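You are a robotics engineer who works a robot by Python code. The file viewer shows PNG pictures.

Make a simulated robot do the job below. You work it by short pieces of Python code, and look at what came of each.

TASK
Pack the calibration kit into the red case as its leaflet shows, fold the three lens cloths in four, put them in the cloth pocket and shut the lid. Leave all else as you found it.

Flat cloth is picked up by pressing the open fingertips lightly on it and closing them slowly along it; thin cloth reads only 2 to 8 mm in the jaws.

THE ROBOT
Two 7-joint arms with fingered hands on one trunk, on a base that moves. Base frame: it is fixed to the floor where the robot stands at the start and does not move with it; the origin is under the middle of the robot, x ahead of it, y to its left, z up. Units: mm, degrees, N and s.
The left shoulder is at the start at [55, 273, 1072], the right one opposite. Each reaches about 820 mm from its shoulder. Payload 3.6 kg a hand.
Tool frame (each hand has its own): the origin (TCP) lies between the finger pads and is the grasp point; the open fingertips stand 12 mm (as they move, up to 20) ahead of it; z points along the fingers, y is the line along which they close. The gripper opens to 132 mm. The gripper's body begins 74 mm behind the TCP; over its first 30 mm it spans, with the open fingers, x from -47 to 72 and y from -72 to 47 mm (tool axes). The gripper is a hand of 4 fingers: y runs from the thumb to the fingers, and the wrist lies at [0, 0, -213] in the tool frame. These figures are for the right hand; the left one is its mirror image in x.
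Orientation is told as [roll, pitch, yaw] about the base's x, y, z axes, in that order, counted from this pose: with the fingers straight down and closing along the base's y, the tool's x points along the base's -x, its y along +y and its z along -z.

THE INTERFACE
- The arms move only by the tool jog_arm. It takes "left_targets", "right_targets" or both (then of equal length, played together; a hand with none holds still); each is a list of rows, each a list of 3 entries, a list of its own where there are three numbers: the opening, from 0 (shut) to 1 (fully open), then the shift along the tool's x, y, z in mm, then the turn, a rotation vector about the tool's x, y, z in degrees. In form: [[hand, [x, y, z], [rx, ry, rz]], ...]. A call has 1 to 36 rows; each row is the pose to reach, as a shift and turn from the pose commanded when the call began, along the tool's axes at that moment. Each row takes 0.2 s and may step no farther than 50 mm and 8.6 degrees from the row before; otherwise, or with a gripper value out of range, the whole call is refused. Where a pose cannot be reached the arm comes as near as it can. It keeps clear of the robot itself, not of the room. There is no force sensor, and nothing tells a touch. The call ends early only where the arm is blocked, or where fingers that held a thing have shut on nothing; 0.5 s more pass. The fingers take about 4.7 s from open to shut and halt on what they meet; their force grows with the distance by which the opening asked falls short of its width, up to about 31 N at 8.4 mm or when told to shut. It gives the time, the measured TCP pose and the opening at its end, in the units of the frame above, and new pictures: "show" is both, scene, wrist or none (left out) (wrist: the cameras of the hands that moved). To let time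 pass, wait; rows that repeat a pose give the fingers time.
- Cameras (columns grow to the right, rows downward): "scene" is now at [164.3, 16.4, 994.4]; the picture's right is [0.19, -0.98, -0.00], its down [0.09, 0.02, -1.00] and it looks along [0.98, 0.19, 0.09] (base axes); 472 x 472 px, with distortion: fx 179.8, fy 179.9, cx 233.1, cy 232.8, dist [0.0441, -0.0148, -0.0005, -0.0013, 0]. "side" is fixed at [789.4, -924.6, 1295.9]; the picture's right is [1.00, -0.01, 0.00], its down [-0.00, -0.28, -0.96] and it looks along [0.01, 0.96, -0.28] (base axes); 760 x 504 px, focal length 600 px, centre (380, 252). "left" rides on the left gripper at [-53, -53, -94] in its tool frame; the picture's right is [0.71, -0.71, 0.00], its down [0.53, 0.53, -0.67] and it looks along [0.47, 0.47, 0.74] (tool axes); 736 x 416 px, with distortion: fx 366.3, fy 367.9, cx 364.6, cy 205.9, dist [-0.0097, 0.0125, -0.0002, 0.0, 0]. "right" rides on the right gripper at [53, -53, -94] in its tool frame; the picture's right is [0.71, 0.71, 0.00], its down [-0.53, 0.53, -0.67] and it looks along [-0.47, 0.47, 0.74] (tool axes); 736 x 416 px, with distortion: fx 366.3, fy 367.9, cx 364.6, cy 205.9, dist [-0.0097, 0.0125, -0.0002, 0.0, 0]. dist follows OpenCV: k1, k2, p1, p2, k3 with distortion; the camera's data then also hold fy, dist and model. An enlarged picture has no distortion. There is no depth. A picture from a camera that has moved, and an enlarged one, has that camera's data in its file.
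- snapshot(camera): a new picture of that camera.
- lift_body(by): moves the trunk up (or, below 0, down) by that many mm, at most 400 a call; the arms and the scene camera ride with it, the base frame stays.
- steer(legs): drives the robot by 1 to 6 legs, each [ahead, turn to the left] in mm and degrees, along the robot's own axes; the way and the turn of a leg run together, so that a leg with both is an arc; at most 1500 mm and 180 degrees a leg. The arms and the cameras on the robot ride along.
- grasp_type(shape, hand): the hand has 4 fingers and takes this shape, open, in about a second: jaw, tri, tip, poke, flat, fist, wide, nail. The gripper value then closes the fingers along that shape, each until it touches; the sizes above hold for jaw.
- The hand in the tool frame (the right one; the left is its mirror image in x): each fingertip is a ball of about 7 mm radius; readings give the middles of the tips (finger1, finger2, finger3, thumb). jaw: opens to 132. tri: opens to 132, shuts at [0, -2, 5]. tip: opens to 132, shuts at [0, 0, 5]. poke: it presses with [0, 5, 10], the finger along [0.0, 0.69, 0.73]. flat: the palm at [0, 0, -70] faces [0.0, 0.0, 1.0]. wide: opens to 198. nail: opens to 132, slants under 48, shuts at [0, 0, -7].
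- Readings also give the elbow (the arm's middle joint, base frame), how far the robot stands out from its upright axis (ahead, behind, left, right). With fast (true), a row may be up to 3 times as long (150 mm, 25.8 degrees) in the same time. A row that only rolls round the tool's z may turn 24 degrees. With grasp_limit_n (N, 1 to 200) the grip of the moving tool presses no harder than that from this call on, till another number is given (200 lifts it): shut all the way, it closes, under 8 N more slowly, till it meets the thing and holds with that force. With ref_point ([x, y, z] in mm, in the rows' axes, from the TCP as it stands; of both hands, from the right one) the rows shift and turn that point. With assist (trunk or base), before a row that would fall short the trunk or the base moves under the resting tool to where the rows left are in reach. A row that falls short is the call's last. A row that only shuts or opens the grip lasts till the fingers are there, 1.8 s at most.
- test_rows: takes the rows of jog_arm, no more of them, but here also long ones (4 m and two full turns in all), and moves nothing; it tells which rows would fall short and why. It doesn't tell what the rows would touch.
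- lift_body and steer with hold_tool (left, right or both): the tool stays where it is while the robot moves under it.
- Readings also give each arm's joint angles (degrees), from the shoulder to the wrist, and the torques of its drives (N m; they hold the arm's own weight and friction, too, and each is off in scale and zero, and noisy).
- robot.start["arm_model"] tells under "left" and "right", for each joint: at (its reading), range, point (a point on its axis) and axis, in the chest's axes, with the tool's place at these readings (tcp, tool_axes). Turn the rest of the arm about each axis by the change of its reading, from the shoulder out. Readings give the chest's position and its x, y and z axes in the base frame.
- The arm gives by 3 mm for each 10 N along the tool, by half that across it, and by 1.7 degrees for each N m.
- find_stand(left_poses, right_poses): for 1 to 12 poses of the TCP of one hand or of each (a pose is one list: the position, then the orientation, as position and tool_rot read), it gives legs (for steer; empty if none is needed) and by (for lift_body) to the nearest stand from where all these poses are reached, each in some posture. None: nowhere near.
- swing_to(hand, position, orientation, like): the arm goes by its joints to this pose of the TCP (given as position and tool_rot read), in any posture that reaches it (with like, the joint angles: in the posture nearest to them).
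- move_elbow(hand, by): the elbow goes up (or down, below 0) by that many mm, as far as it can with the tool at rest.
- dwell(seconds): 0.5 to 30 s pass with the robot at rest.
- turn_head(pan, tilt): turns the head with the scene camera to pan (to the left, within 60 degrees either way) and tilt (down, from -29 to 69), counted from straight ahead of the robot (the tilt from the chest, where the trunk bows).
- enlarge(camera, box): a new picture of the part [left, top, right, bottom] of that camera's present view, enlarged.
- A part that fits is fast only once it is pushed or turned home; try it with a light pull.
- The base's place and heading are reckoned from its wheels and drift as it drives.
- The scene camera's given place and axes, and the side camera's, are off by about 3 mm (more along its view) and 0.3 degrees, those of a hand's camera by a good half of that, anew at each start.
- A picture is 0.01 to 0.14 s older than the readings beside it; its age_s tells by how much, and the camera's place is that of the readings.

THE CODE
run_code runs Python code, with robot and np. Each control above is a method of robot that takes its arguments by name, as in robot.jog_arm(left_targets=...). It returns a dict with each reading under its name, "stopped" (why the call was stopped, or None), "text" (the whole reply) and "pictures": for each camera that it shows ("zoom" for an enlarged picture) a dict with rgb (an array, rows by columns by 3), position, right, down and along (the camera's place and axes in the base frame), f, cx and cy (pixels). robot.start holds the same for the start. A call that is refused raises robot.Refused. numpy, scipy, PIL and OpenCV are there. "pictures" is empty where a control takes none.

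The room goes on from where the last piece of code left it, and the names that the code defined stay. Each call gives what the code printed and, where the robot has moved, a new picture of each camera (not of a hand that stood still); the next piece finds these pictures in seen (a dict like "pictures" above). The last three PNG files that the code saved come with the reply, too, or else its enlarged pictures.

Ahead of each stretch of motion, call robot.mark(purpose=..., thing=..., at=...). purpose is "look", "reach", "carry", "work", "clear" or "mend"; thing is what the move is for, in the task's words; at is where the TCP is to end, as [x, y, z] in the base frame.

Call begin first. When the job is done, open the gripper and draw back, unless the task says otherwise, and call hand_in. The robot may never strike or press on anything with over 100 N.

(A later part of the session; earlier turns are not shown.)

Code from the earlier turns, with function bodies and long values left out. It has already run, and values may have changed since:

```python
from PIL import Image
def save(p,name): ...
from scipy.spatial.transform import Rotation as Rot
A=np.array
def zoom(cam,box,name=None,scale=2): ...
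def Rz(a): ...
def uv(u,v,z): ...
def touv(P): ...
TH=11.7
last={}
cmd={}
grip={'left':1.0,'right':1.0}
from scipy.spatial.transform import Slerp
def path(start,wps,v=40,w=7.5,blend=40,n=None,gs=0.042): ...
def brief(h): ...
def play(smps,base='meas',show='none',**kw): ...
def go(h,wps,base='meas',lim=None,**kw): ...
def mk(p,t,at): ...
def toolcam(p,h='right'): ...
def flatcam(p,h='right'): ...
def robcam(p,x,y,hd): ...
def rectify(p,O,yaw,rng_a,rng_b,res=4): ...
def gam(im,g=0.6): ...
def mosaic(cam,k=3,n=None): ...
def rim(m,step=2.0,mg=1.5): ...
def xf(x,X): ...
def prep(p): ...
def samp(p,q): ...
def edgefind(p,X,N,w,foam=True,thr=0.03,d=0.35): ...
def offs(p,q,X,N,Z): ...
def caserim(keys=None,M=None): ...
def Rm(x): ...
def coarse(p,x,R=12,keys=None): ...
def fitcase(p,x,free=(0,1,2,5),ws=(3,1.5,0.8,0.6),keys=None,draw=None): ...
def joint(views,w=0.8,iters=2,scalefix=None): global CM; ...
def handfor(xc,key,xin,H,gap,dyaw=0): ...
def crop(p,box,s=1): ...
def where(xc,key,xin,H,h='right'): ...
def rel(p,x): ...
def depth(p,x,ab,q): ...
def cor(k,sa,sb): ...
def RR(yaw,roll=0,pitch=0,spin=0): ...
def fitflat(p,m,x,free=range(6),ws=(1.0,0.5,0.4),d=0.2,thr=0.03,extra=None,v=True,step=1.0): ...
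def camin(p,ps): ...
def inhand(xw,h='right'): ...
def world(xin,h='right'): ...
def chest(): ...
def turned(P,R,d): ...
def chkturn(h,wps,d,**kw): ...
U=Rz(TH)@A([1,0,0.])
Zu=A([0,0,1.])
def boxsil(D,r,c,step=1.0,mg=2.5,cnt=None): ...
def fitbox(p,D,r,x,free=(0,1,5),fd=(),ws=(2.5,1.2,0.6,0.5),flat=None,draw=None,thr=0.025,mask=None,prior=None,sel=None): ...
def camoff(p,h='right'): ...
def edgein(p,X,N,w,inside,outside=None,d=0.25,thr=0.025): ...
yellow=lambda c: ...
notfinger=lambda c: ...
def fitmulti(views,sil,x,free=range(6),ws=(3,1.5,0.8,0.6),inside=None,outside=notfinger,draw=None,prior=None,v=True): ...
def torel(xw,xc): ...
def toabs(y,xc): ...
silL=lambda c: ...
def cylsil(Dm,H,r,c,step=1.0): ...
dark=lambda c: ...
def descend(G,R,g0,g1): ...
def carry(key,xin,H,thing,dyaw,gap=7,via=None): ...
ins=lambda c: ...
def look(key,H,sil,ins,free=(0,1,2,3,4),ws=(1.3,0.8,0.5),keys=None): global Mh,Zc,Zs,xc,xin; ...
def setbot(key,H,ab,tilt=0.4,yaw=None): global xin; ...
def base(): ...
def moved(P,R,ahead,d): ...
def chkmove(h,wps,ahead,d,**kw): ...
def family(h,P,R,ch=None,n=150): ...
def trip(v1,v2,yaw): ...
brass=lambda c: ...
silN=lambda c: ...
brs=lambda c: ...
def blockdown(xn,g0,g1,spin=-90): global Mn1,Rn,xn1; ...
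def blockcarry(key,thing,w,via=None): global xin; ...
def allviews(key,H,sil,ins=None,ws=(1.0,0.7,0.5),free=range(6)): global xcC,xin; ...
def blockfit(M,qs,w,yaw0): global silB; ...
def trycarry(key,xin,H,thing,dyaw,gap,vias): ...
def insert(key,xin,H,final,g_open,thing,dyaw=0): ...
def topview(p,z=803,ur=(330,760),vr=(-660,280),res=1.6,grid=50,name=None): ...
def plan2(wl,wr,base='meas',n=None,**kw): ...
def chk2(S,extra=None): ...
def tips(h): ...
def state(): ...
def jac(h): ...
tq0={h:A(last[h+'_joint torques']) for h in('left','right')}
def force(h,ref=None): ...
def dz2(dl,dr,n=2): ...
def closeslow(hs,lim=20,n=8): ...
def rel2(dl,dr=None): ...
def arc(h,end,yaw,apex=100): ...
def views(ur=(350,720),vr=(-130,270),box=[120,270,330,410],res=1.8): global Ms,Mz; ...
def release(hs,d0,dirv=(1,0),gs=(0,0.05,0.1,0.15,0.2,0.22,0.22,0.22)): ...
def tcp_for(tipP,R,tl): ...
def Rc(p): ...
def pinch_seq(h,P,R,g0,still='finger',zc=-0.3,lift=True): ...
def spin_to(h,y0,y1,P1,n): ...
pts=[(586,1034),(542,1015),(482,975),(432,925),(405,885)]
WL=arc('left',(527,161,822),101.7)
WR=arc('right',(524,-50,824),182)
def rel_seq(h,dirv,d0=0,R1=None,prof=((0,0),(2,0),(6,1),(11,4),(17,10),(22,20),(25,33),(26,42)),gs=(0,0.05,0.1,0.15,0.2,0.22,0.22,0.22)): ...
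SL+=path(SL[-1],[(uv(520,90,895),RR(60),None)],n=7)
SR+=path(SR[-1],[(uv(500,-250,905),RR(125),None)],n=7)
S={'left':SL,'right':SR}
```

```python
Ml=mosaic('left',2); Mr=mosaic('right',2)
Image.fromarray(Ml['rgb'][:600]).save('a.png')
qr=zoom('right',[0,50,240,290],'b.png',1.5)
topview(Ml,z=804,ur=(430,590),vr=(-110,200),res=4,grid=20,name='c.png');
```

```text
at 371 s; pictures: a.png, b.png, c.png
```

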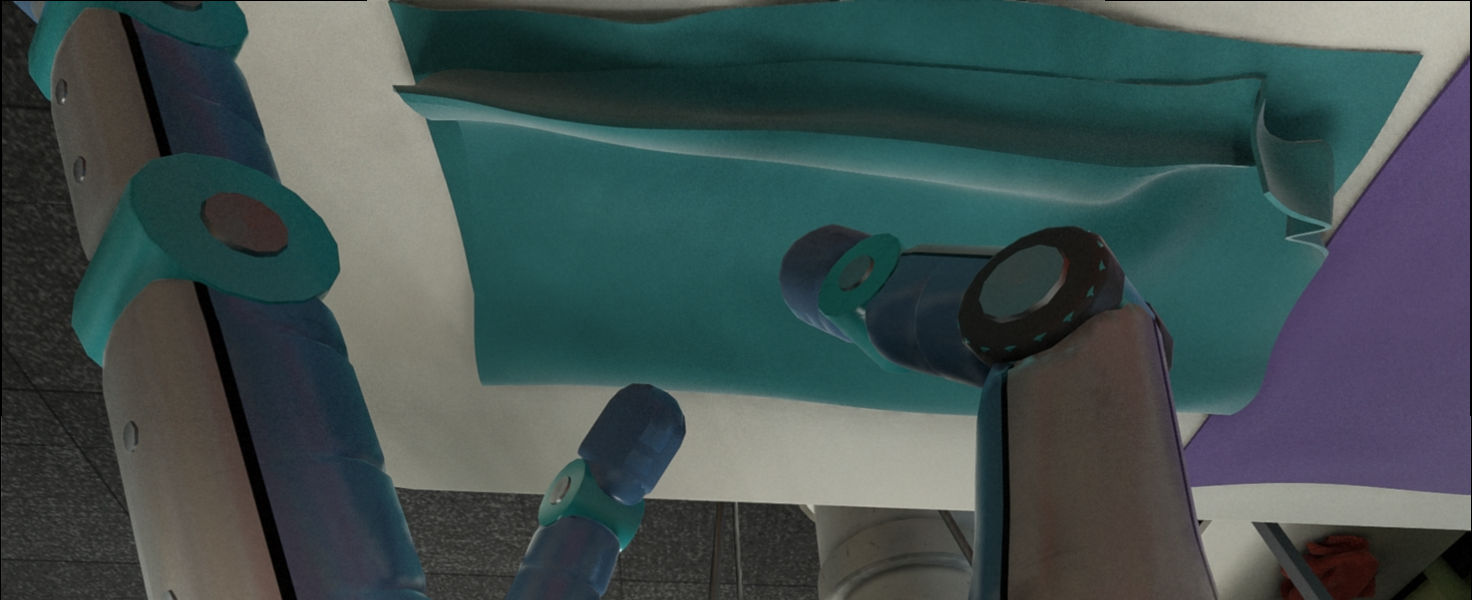

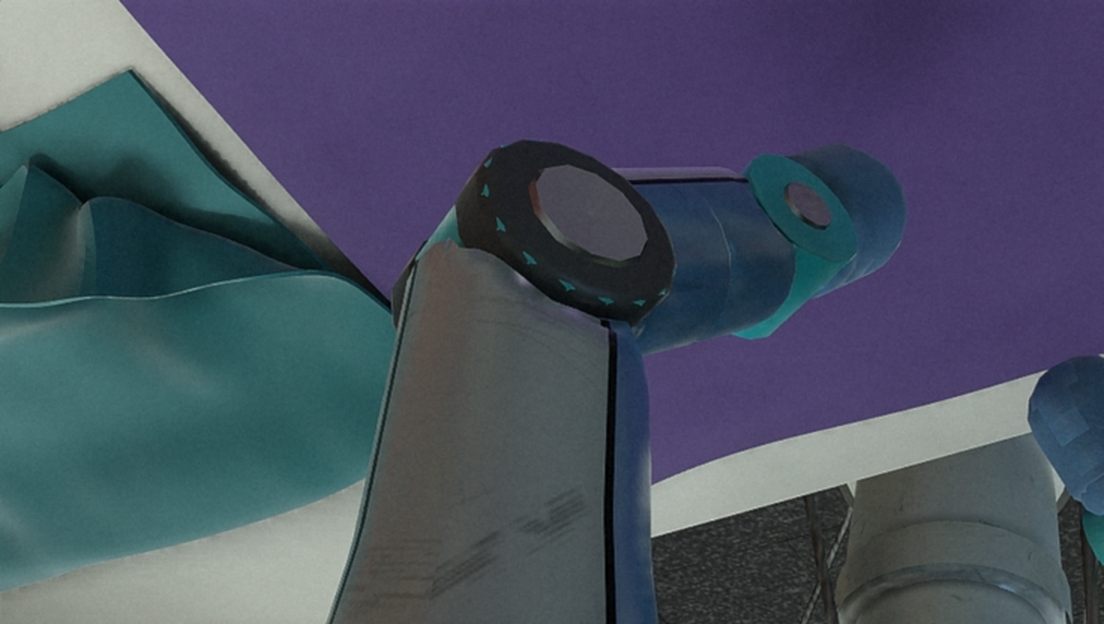

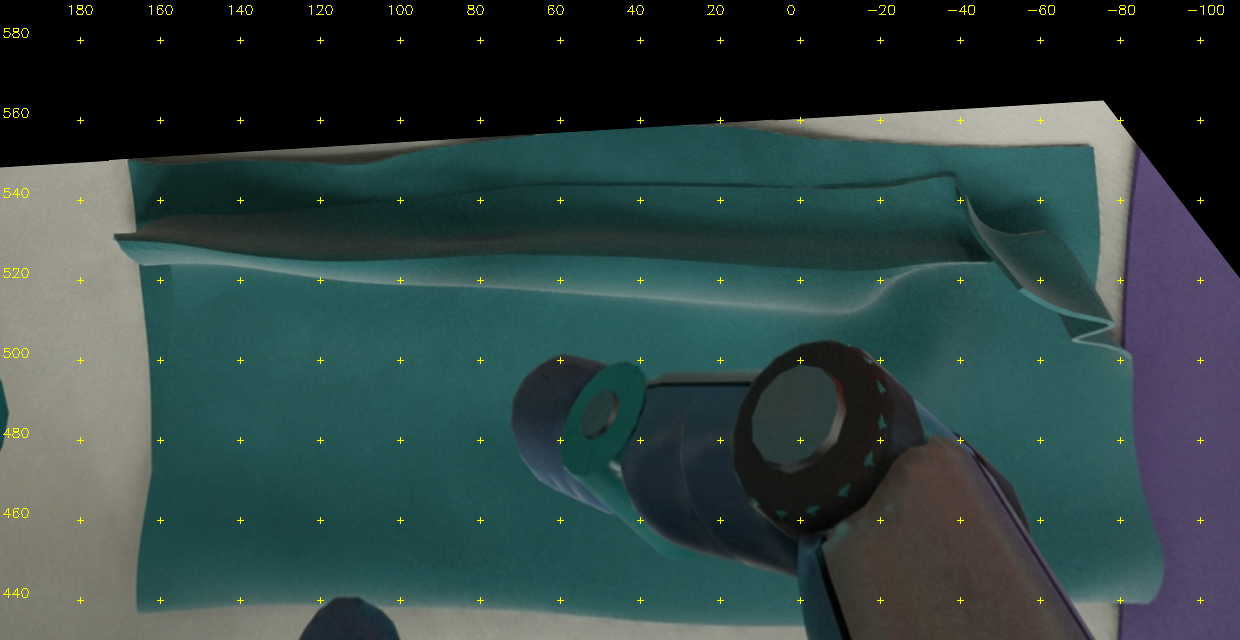

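```python
def spread_seq(Pout,R,g0,g1,z=810.0,n=5):
    """outer tip = thumb at Pout (u,v); the finger stands still"""
    y0=7+66*g0; P=uv(Pout[0],Pout[1],z); d=R@A([0,1,0.]); d[2]=0; P=P+d*y0
    S=[(P+Zu*dz,R,g0) for dz in (17,9,4,0,0)]
    for g in np.linspace(g0,g1,n+1)[1:]: S.append((P-d*66*(g-g0),R,float(g)))
    S+=[S[-1]]+[(S[-1][0]+Zu*dz,R,g1) for dz in (5,16,32)]
    return S
Rs=RR(98,0.3)
Sp=spread_seq((539,-18),Rs,0.17,0.33)
S=path((cmd['left'][0],cmd['left'][1],grip['left']),[(Sp[0][0]+[0,0,22],Rs,0.17),(Sp[0][0],None,None)],v=30,blend=30)
mk('work','teal lens cloth',Sp[4][0])
if chk2({'left':S+Sp[1:]}):
    tq0['left']=A(last['left_joint torques'])
    play({'left':S+Sp[1:5]},'cmd'); state(); print([touv(t).round(1) for t in tips('left')])
    Ml=mosaic('left',2); save(Ml,'c.png')
    qs=zoom('side',[170,300,290,390],'b.png',1.4)
```

```text
['every row is in reach']
left t 373.6 pos [514.9, 88.5, 813.5] rot [0.1, 0.1, 98.0] w 23.8 q [88.7, 18.9, -92.4, 85.7, -91.2, 70.2, 70.6] stopped None
left uv [522.1 -17.8 813.5] cmd z 810.0 w 23.8 [[-96.0, 0.1, -9.3], [0.0, 17.9, 5.4], [94.6, 0.2, -7.7], [0.2, -17.0, 6.2]] [11.47, 3.83, 3.45, -0.45, -0.05, -0.01, 0.0]
right uv [ 499.2 -250.2  904.8] cmd z 905.0 w 28.8 [[92.5, 0.2, -6.6], [0.1, 21.7, 4.6], [-92.1, 0.2, -6.2], [-0.2, -21.7, 5.2]] [10.06, 5.18, 5.17, 0.84, -0.11, -0.15, -0.02]
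[array([528.3,  78.1, 822.6]), array([504.3, -16.6, 808.1]), array([ 515.9, -112.1,  821.4]), array([539.1, -19.1, 807.3])]
at 374 s; pictures: scene, left, side, c.png, b.png
```

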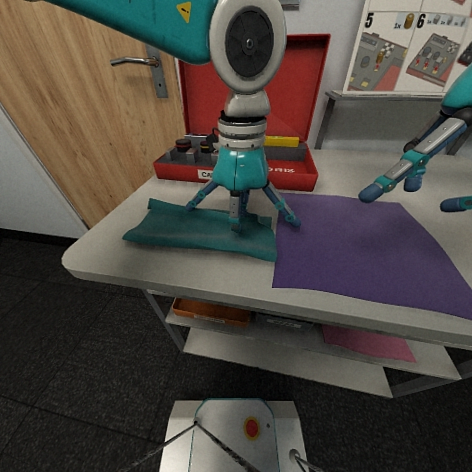

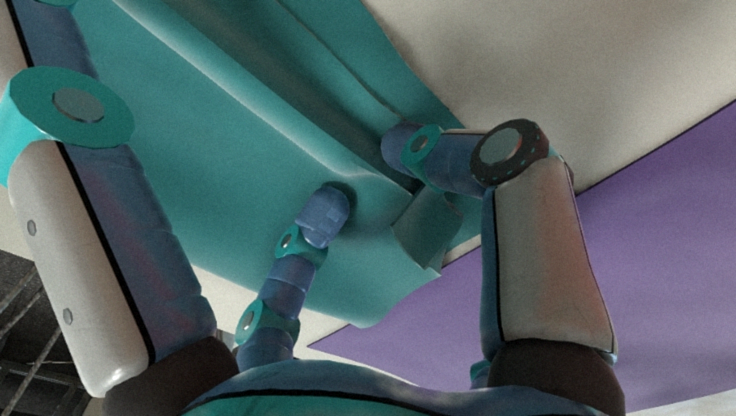

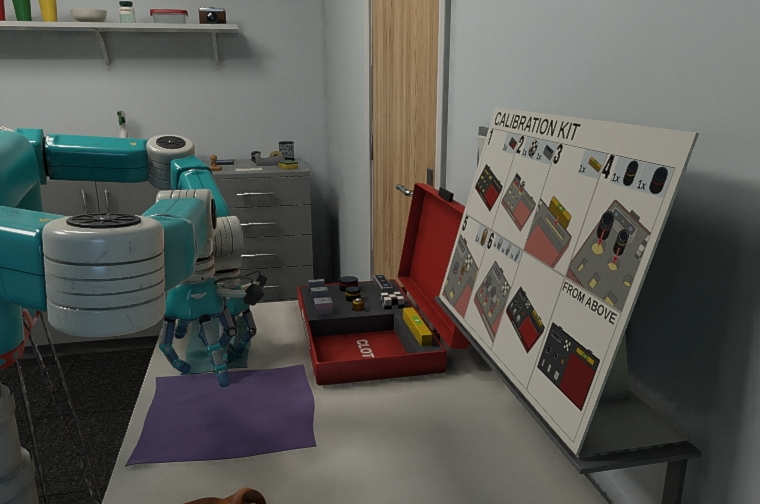

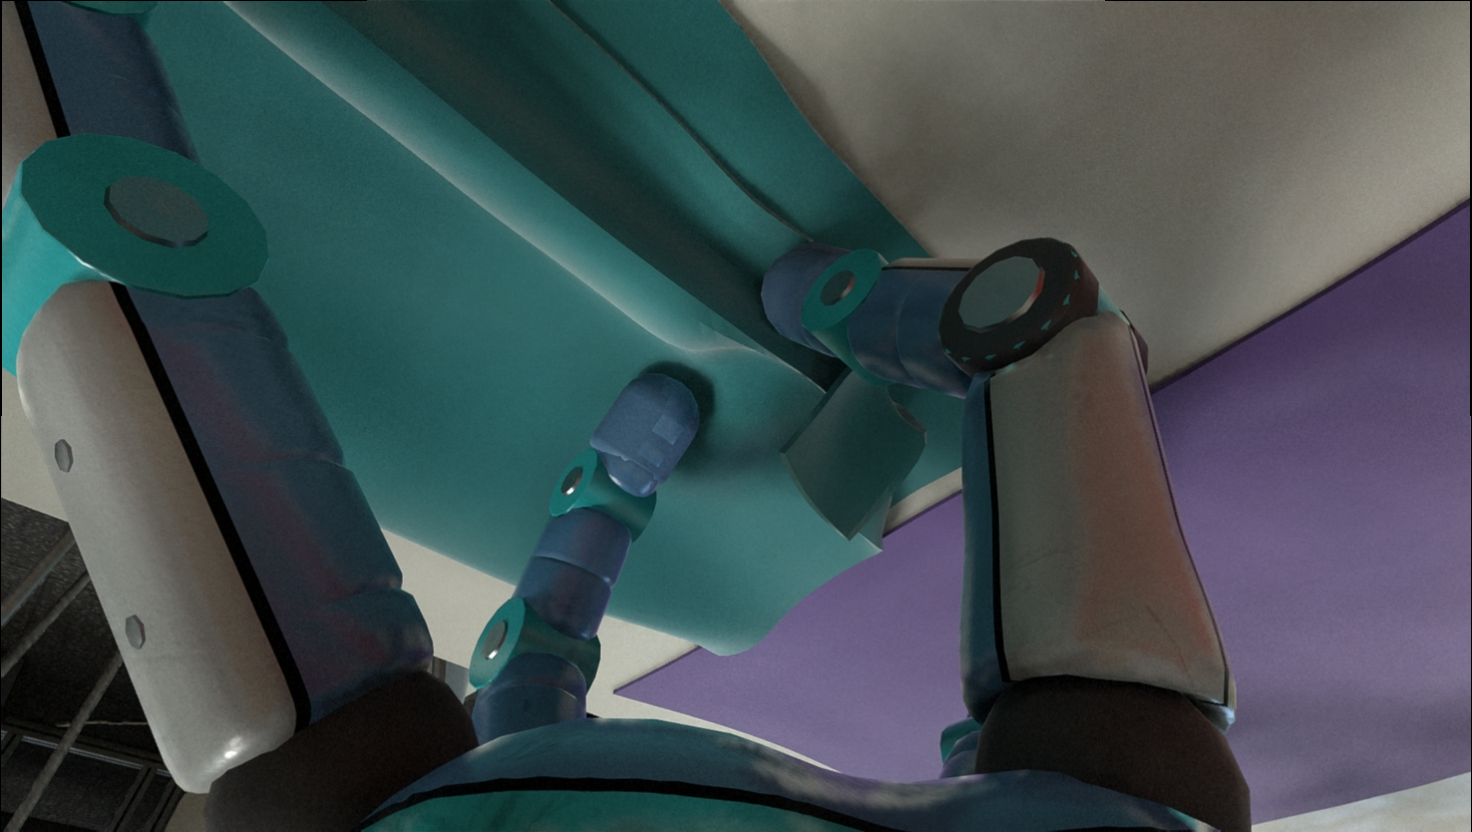

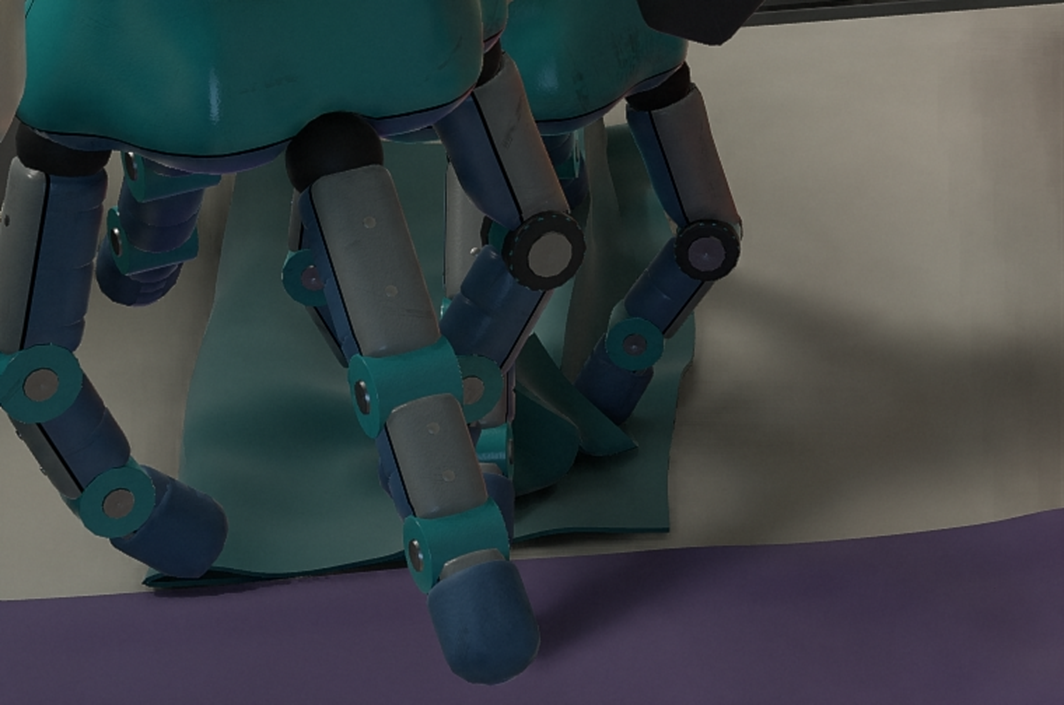

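```python
play({'left':Sp[5:]},'cmd'); state()
Ml=mosaic('left',2); save(Ml,'c.png')
qc=zoom('scene',[100,170,300,290],'b.png',2.5)
```

```text
left t 375.9 pos [524.5, 90.9, 842.5] rot [0.4, 0.0, 98.0] w 44.0 q [91.1, 19.8, -90.1, 85.0, -88.3, 72.9, 68.8] stopped None
left uv [532.  -17.4 842.5] cmd z 842.0 w 44.0 [[-96.0, 0.1, -9.3], [0.5, 27.9, 4.1], [93.7, -0.3, -6.4], [-0.5, -28.4, 5.2]] [14.84, 3.74, 5.93, -0.8, 0.01, 0.04, -0.04]
right uv [ 499.8 -250.1  904.8] cmd z 905.0 w 28.8 [[92.5, 0.2, -6.6], [0.1, 21.7, 4.6], [-92.1, 0.2, -6.2], [-0.2, -21.7, 5.2]] [9.92, 5.28, 4.93, 0.7, -0.13, -0.16, -0.05]
at 376 s; pictures: scene, left, side, c.png, b.png
```

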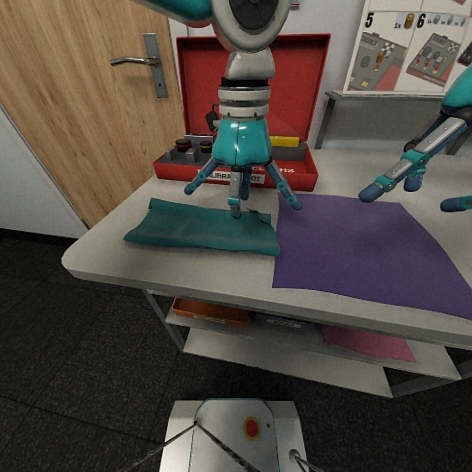

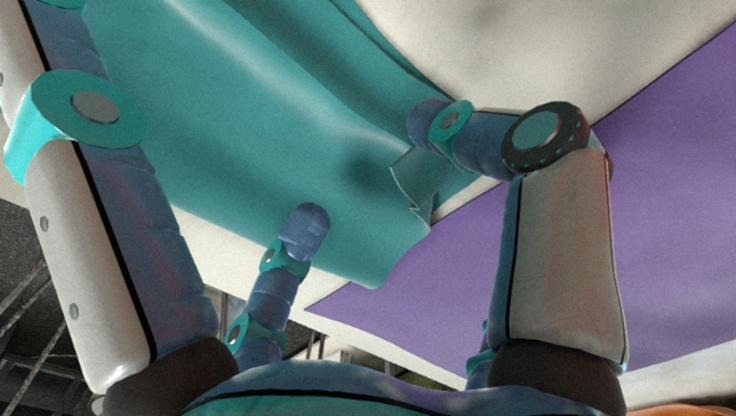

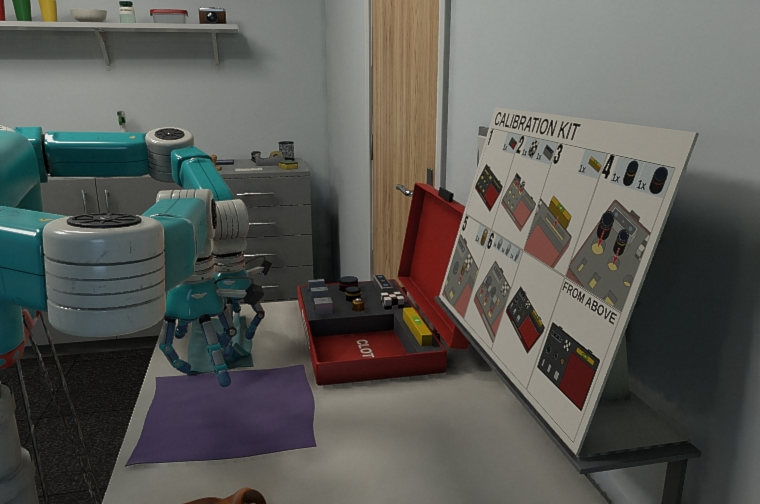

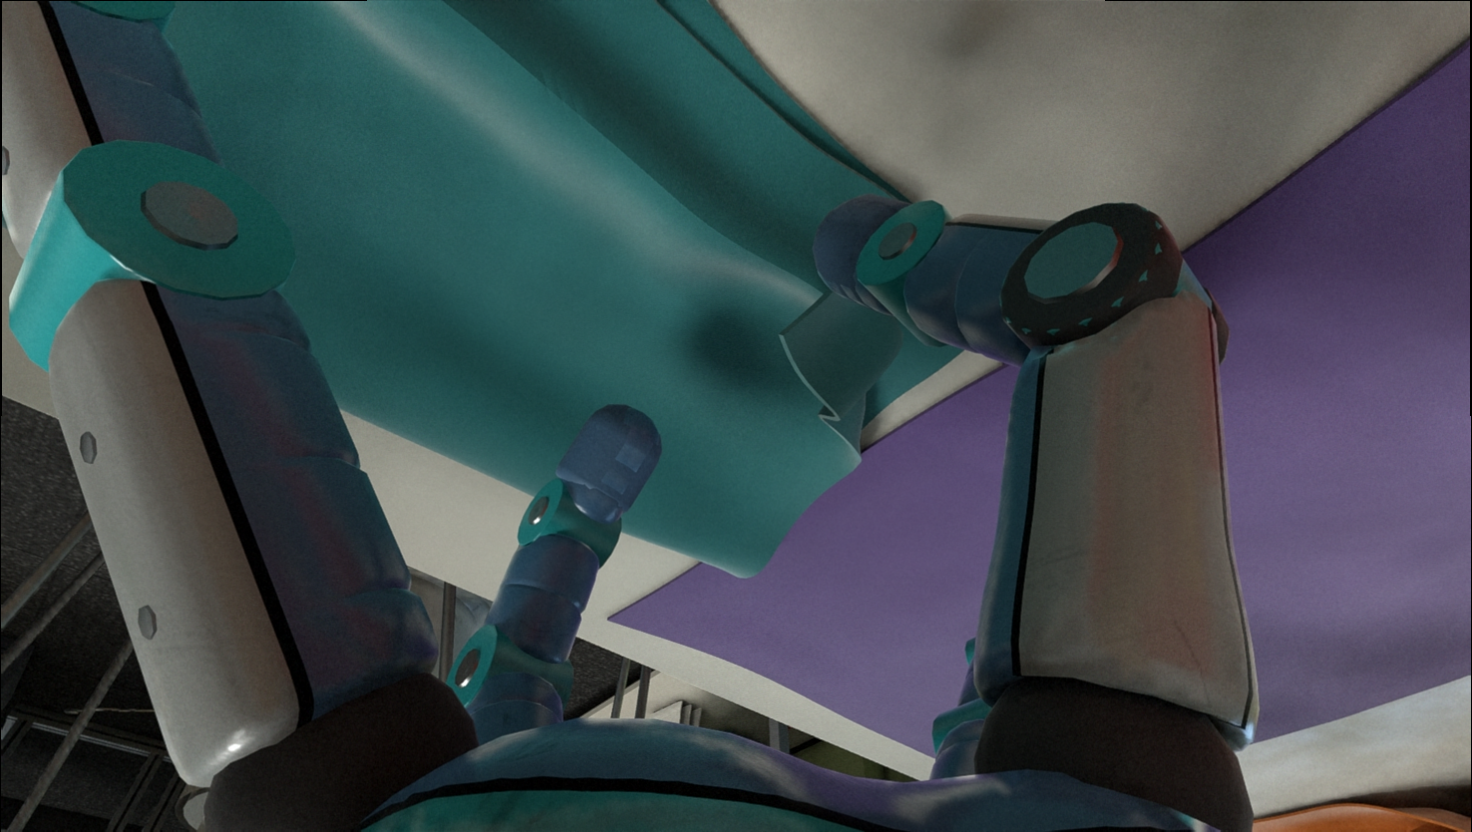

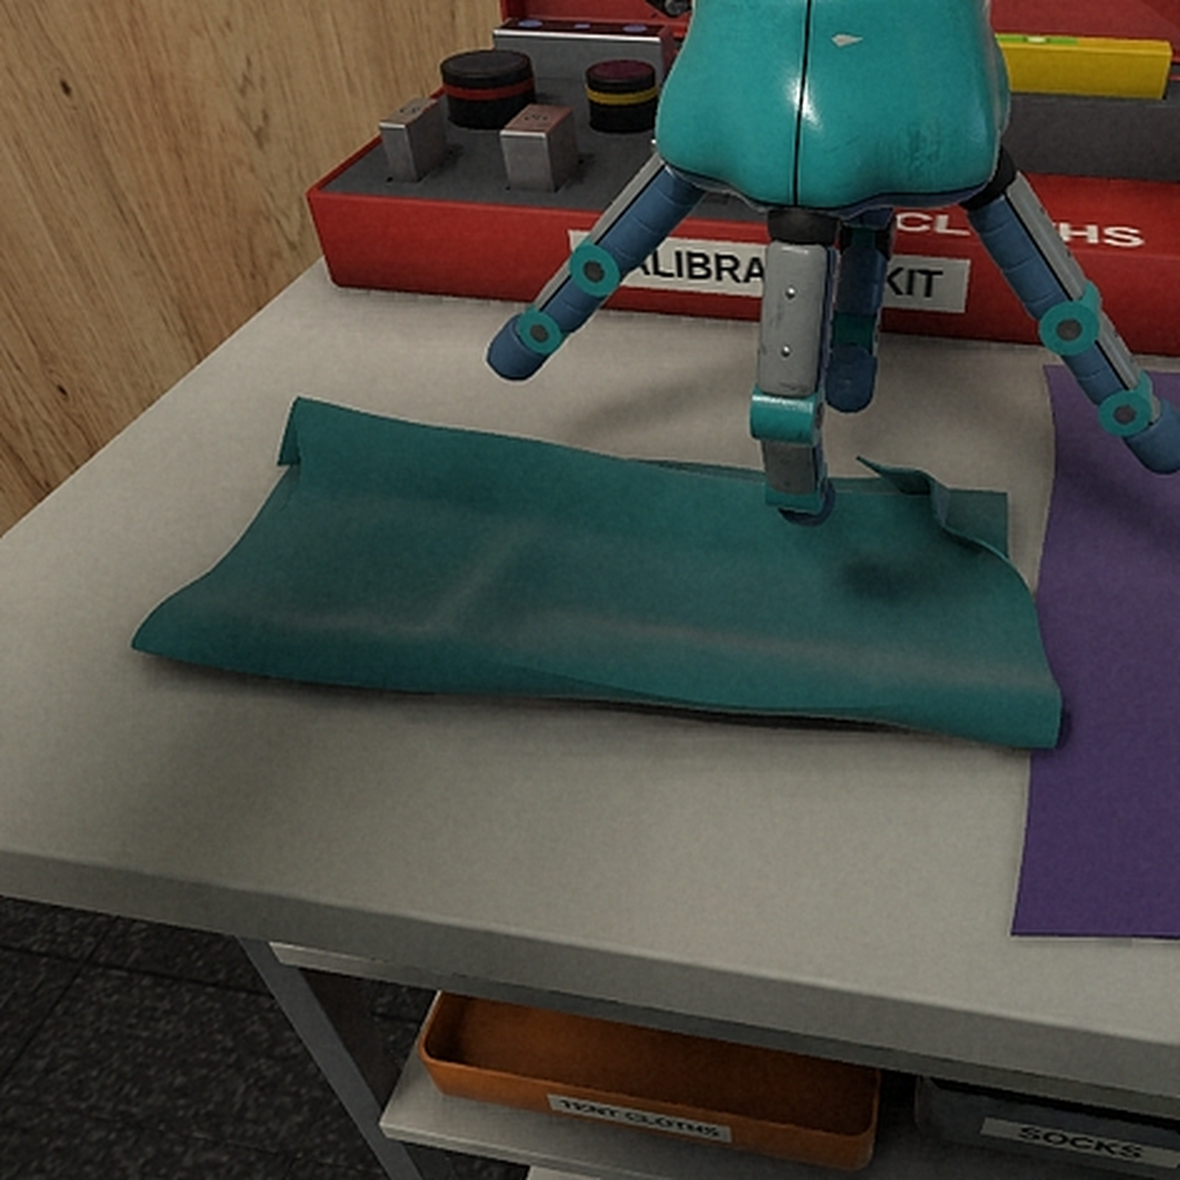

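```python
Rs=RR(101,0.0)
Sp=spread_seq((541,128),Rs,0.17,0.36,z=809.5)
mk('work','teal lens cloth',Sp[4][0])
go('left',[(uv(528,50,856),None,0.24),(Sp[0][0]+[0,0,14],Rs,0.17)],base='cmd',v=30,blend=30)
Ml=mosaic('left',2); save(Ml,'c.png')
topview(Ml,z=804,ur=(440,600),vr=(20,200),res=4,grid=20,name='a.png'); print([touv(t).round(1) for t in tips('left')])
```

```text
left t 377.7 pos [486.0, 232.2, 840.8] rot [0.2, 0.4, 101.1] w 20.7 q [87.1, 43.6, -93.0, 100.7, -90.3, 68.9, 63.4] stopped None
[array([524.3, 222.1, 847.1]), array([510.6, 128.9, 838. ]), array([522.2,  37.2, 848.5]), array([537.9, 128.2, 836.4])]
at 378 s; pictures: scene, left, side, c.png, a.png
```

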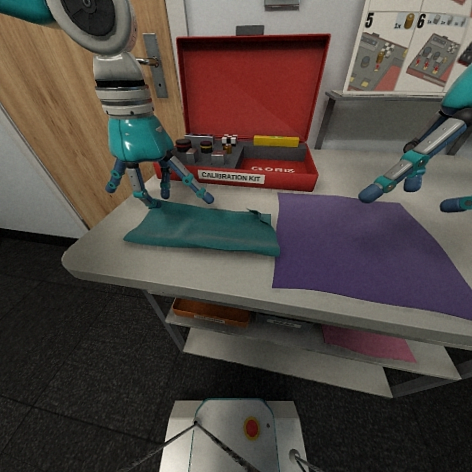

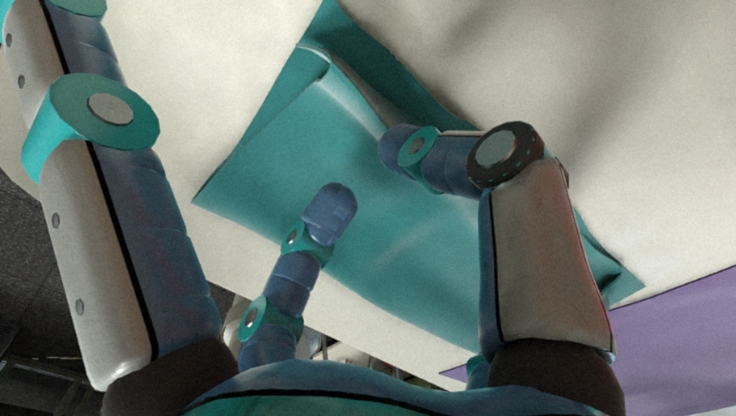

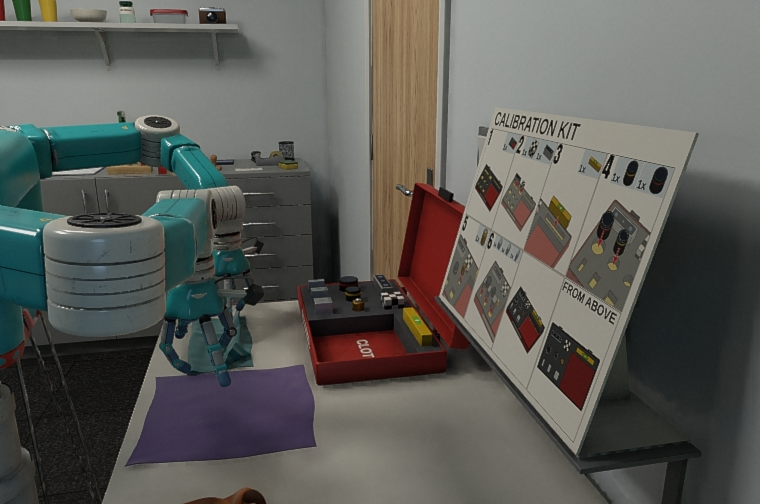

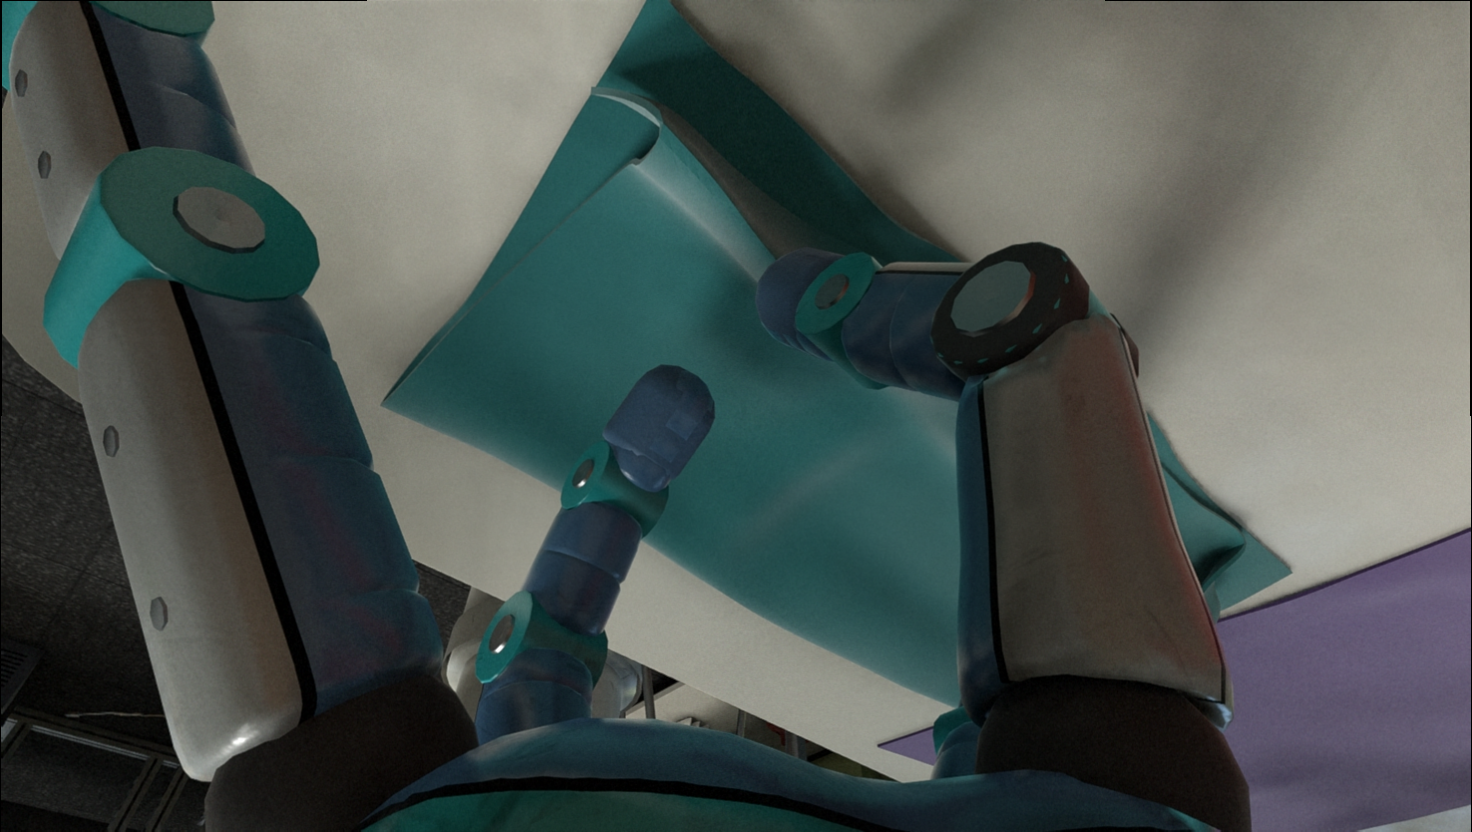

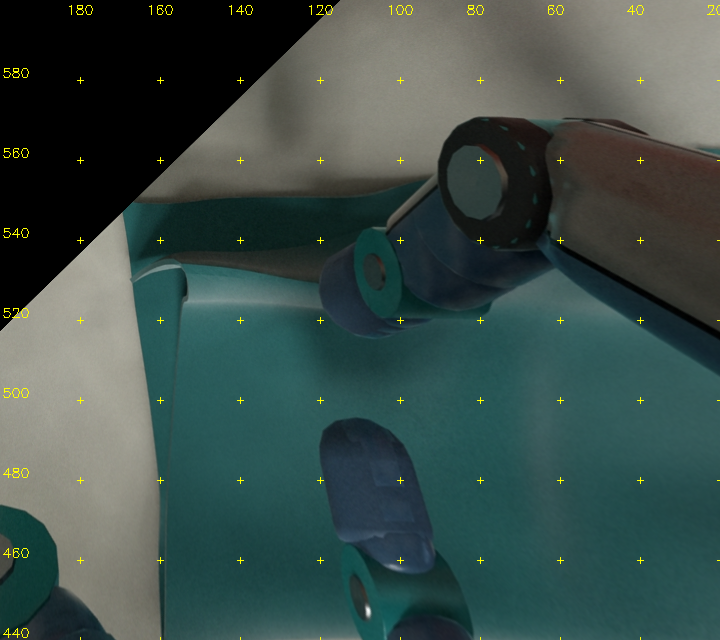

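```python
Rs=RR(101,0.0)
Sp=spread_seq((532,135),Rs,0.2,0.41,z=809.5,n=6)
P=Sp[4][0]
S=[(P+U*du+Zu*dz,Rs,0.2) for du,dz in ((14,28),(16,19),(10,13),(4,8),(1,4),(0,0),(0,0))]
tq0['left']=A(last['left_joint torques'])
play({'left':S},'cmd'); state(); print([touv(t).round(1) for t in tips('left')])
Ml=mosaic('left',2); save(Ml,'c.png')
```

```text
left t 379.6 pos [475.7, 236.0, 813.7] rot [-0.1, 0.3, 101.1] w 26.6 q [84.3, 43.6, -94.6, 101.7, -94.1, 66.5, 64.8] stopped None
left uv [513.7 134.6 813.7] cmd z 809.5 w 26.6 [[-93.1, 0.5, -5.2], [0.7, 18.5, 4.9], [92.1, 1.2, -5.1], [0.2, -19.0, 4.8]] [10.67, 3.0, 3.07, 0.5, 0.34, -0.06, 0.0]
right uv [ 499.3 -250.3  904.7] cmd z 905.0 w 28.8 [[92.5, 0.2, -6.6], [0.1, 21.7, 4.6], [-92.1, 0.2, -6.2], [-0.2, -21.7, 5.2]] [9.91, 5.12, 5.16, 0.68, -0.06, -0.15, -0.11]
[array([514.1, 227.8, 818.4]), array([495.2, 134.1, 808.8]), array([511.5,  42.6, 819.3]), array([532.7, 134.2, 808.9])]
at 380 s; pictures: scene, left, side, c.png
```

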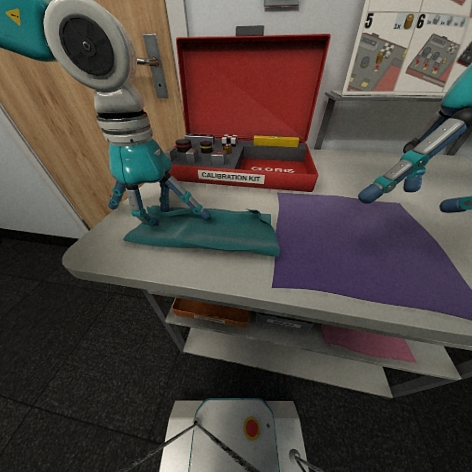

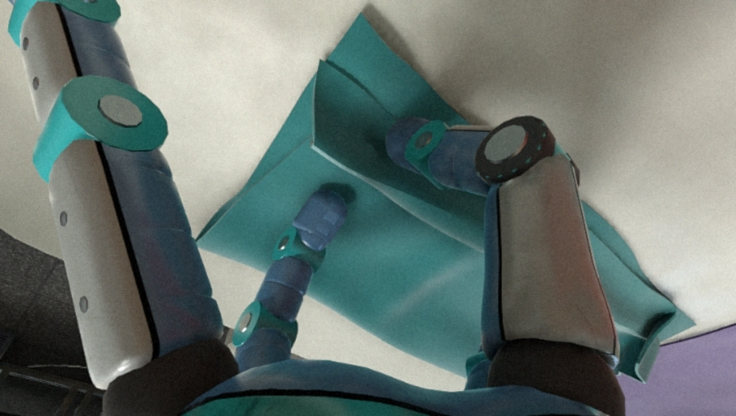

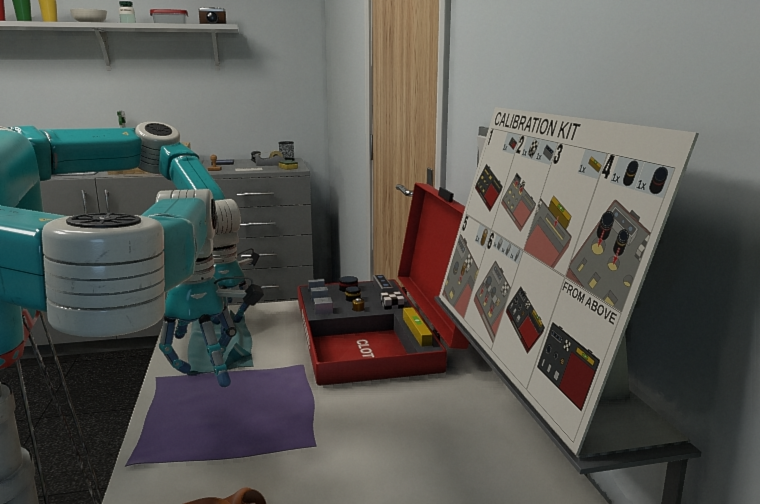

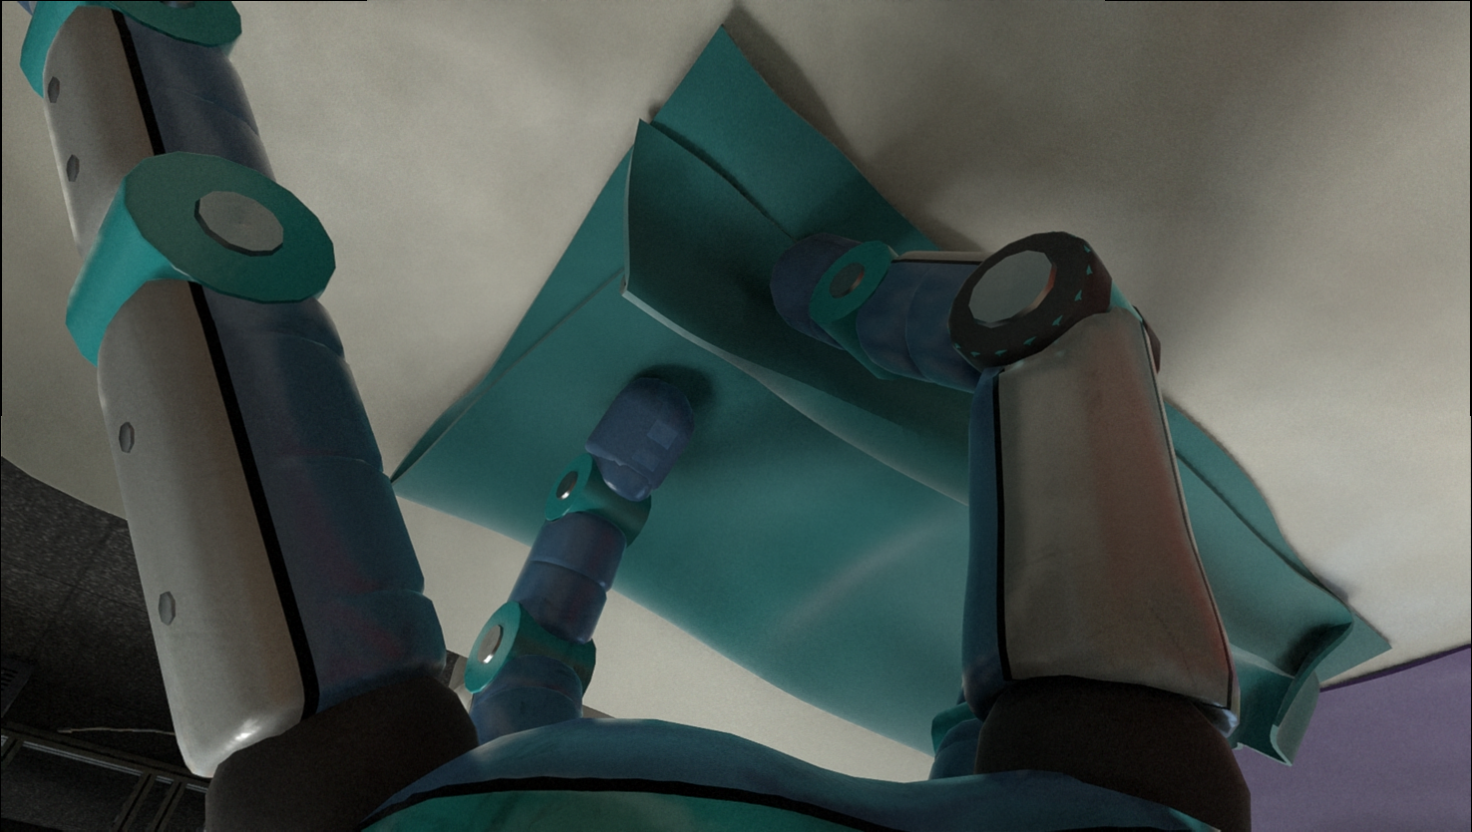

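```python
play({'left':Sp[5:]},'cmd'); state()
Ml=mosaic('left',2); save(Ml,'c.png')
qc=zoom('scene',[100,170,300,290],'b.png',2.5)
```

```text
left t 382.1 pos [487.3, 238.5, 841.6] rot [0.0, 0.2, 101.0] w 19.6 q [86.7, 44.3, -92.6, 100.6, -90.5, 69.3, 62.5] stopped None
left uv [525.5 134.7 841.6] cmd z 841.5 w 19.6 [[-82.9, 0.0, -0.1], [0.5, 6.5, 0.0], [87.1, -0.1, -1.3], [0.0, -12.0, 1.6]] [14.94, 3.85, 6.08, -0.59, 0.06, 0.11, 0.0]
right uv [ 499.7 -250.1  904.8] cmd z 905.0 w 28.8 [[92.5, 0.2, -6.6], [0.1, 21.7, 4.6], [-92.1, 0.2, -6.2], [-0.2, -21.7, 5.2]] [9.76, 5.33, 5.04, 0.85, -0.11, -0.16, -0.12]
at 382 s; pictures: scene, left, side, c.png, b.png
```

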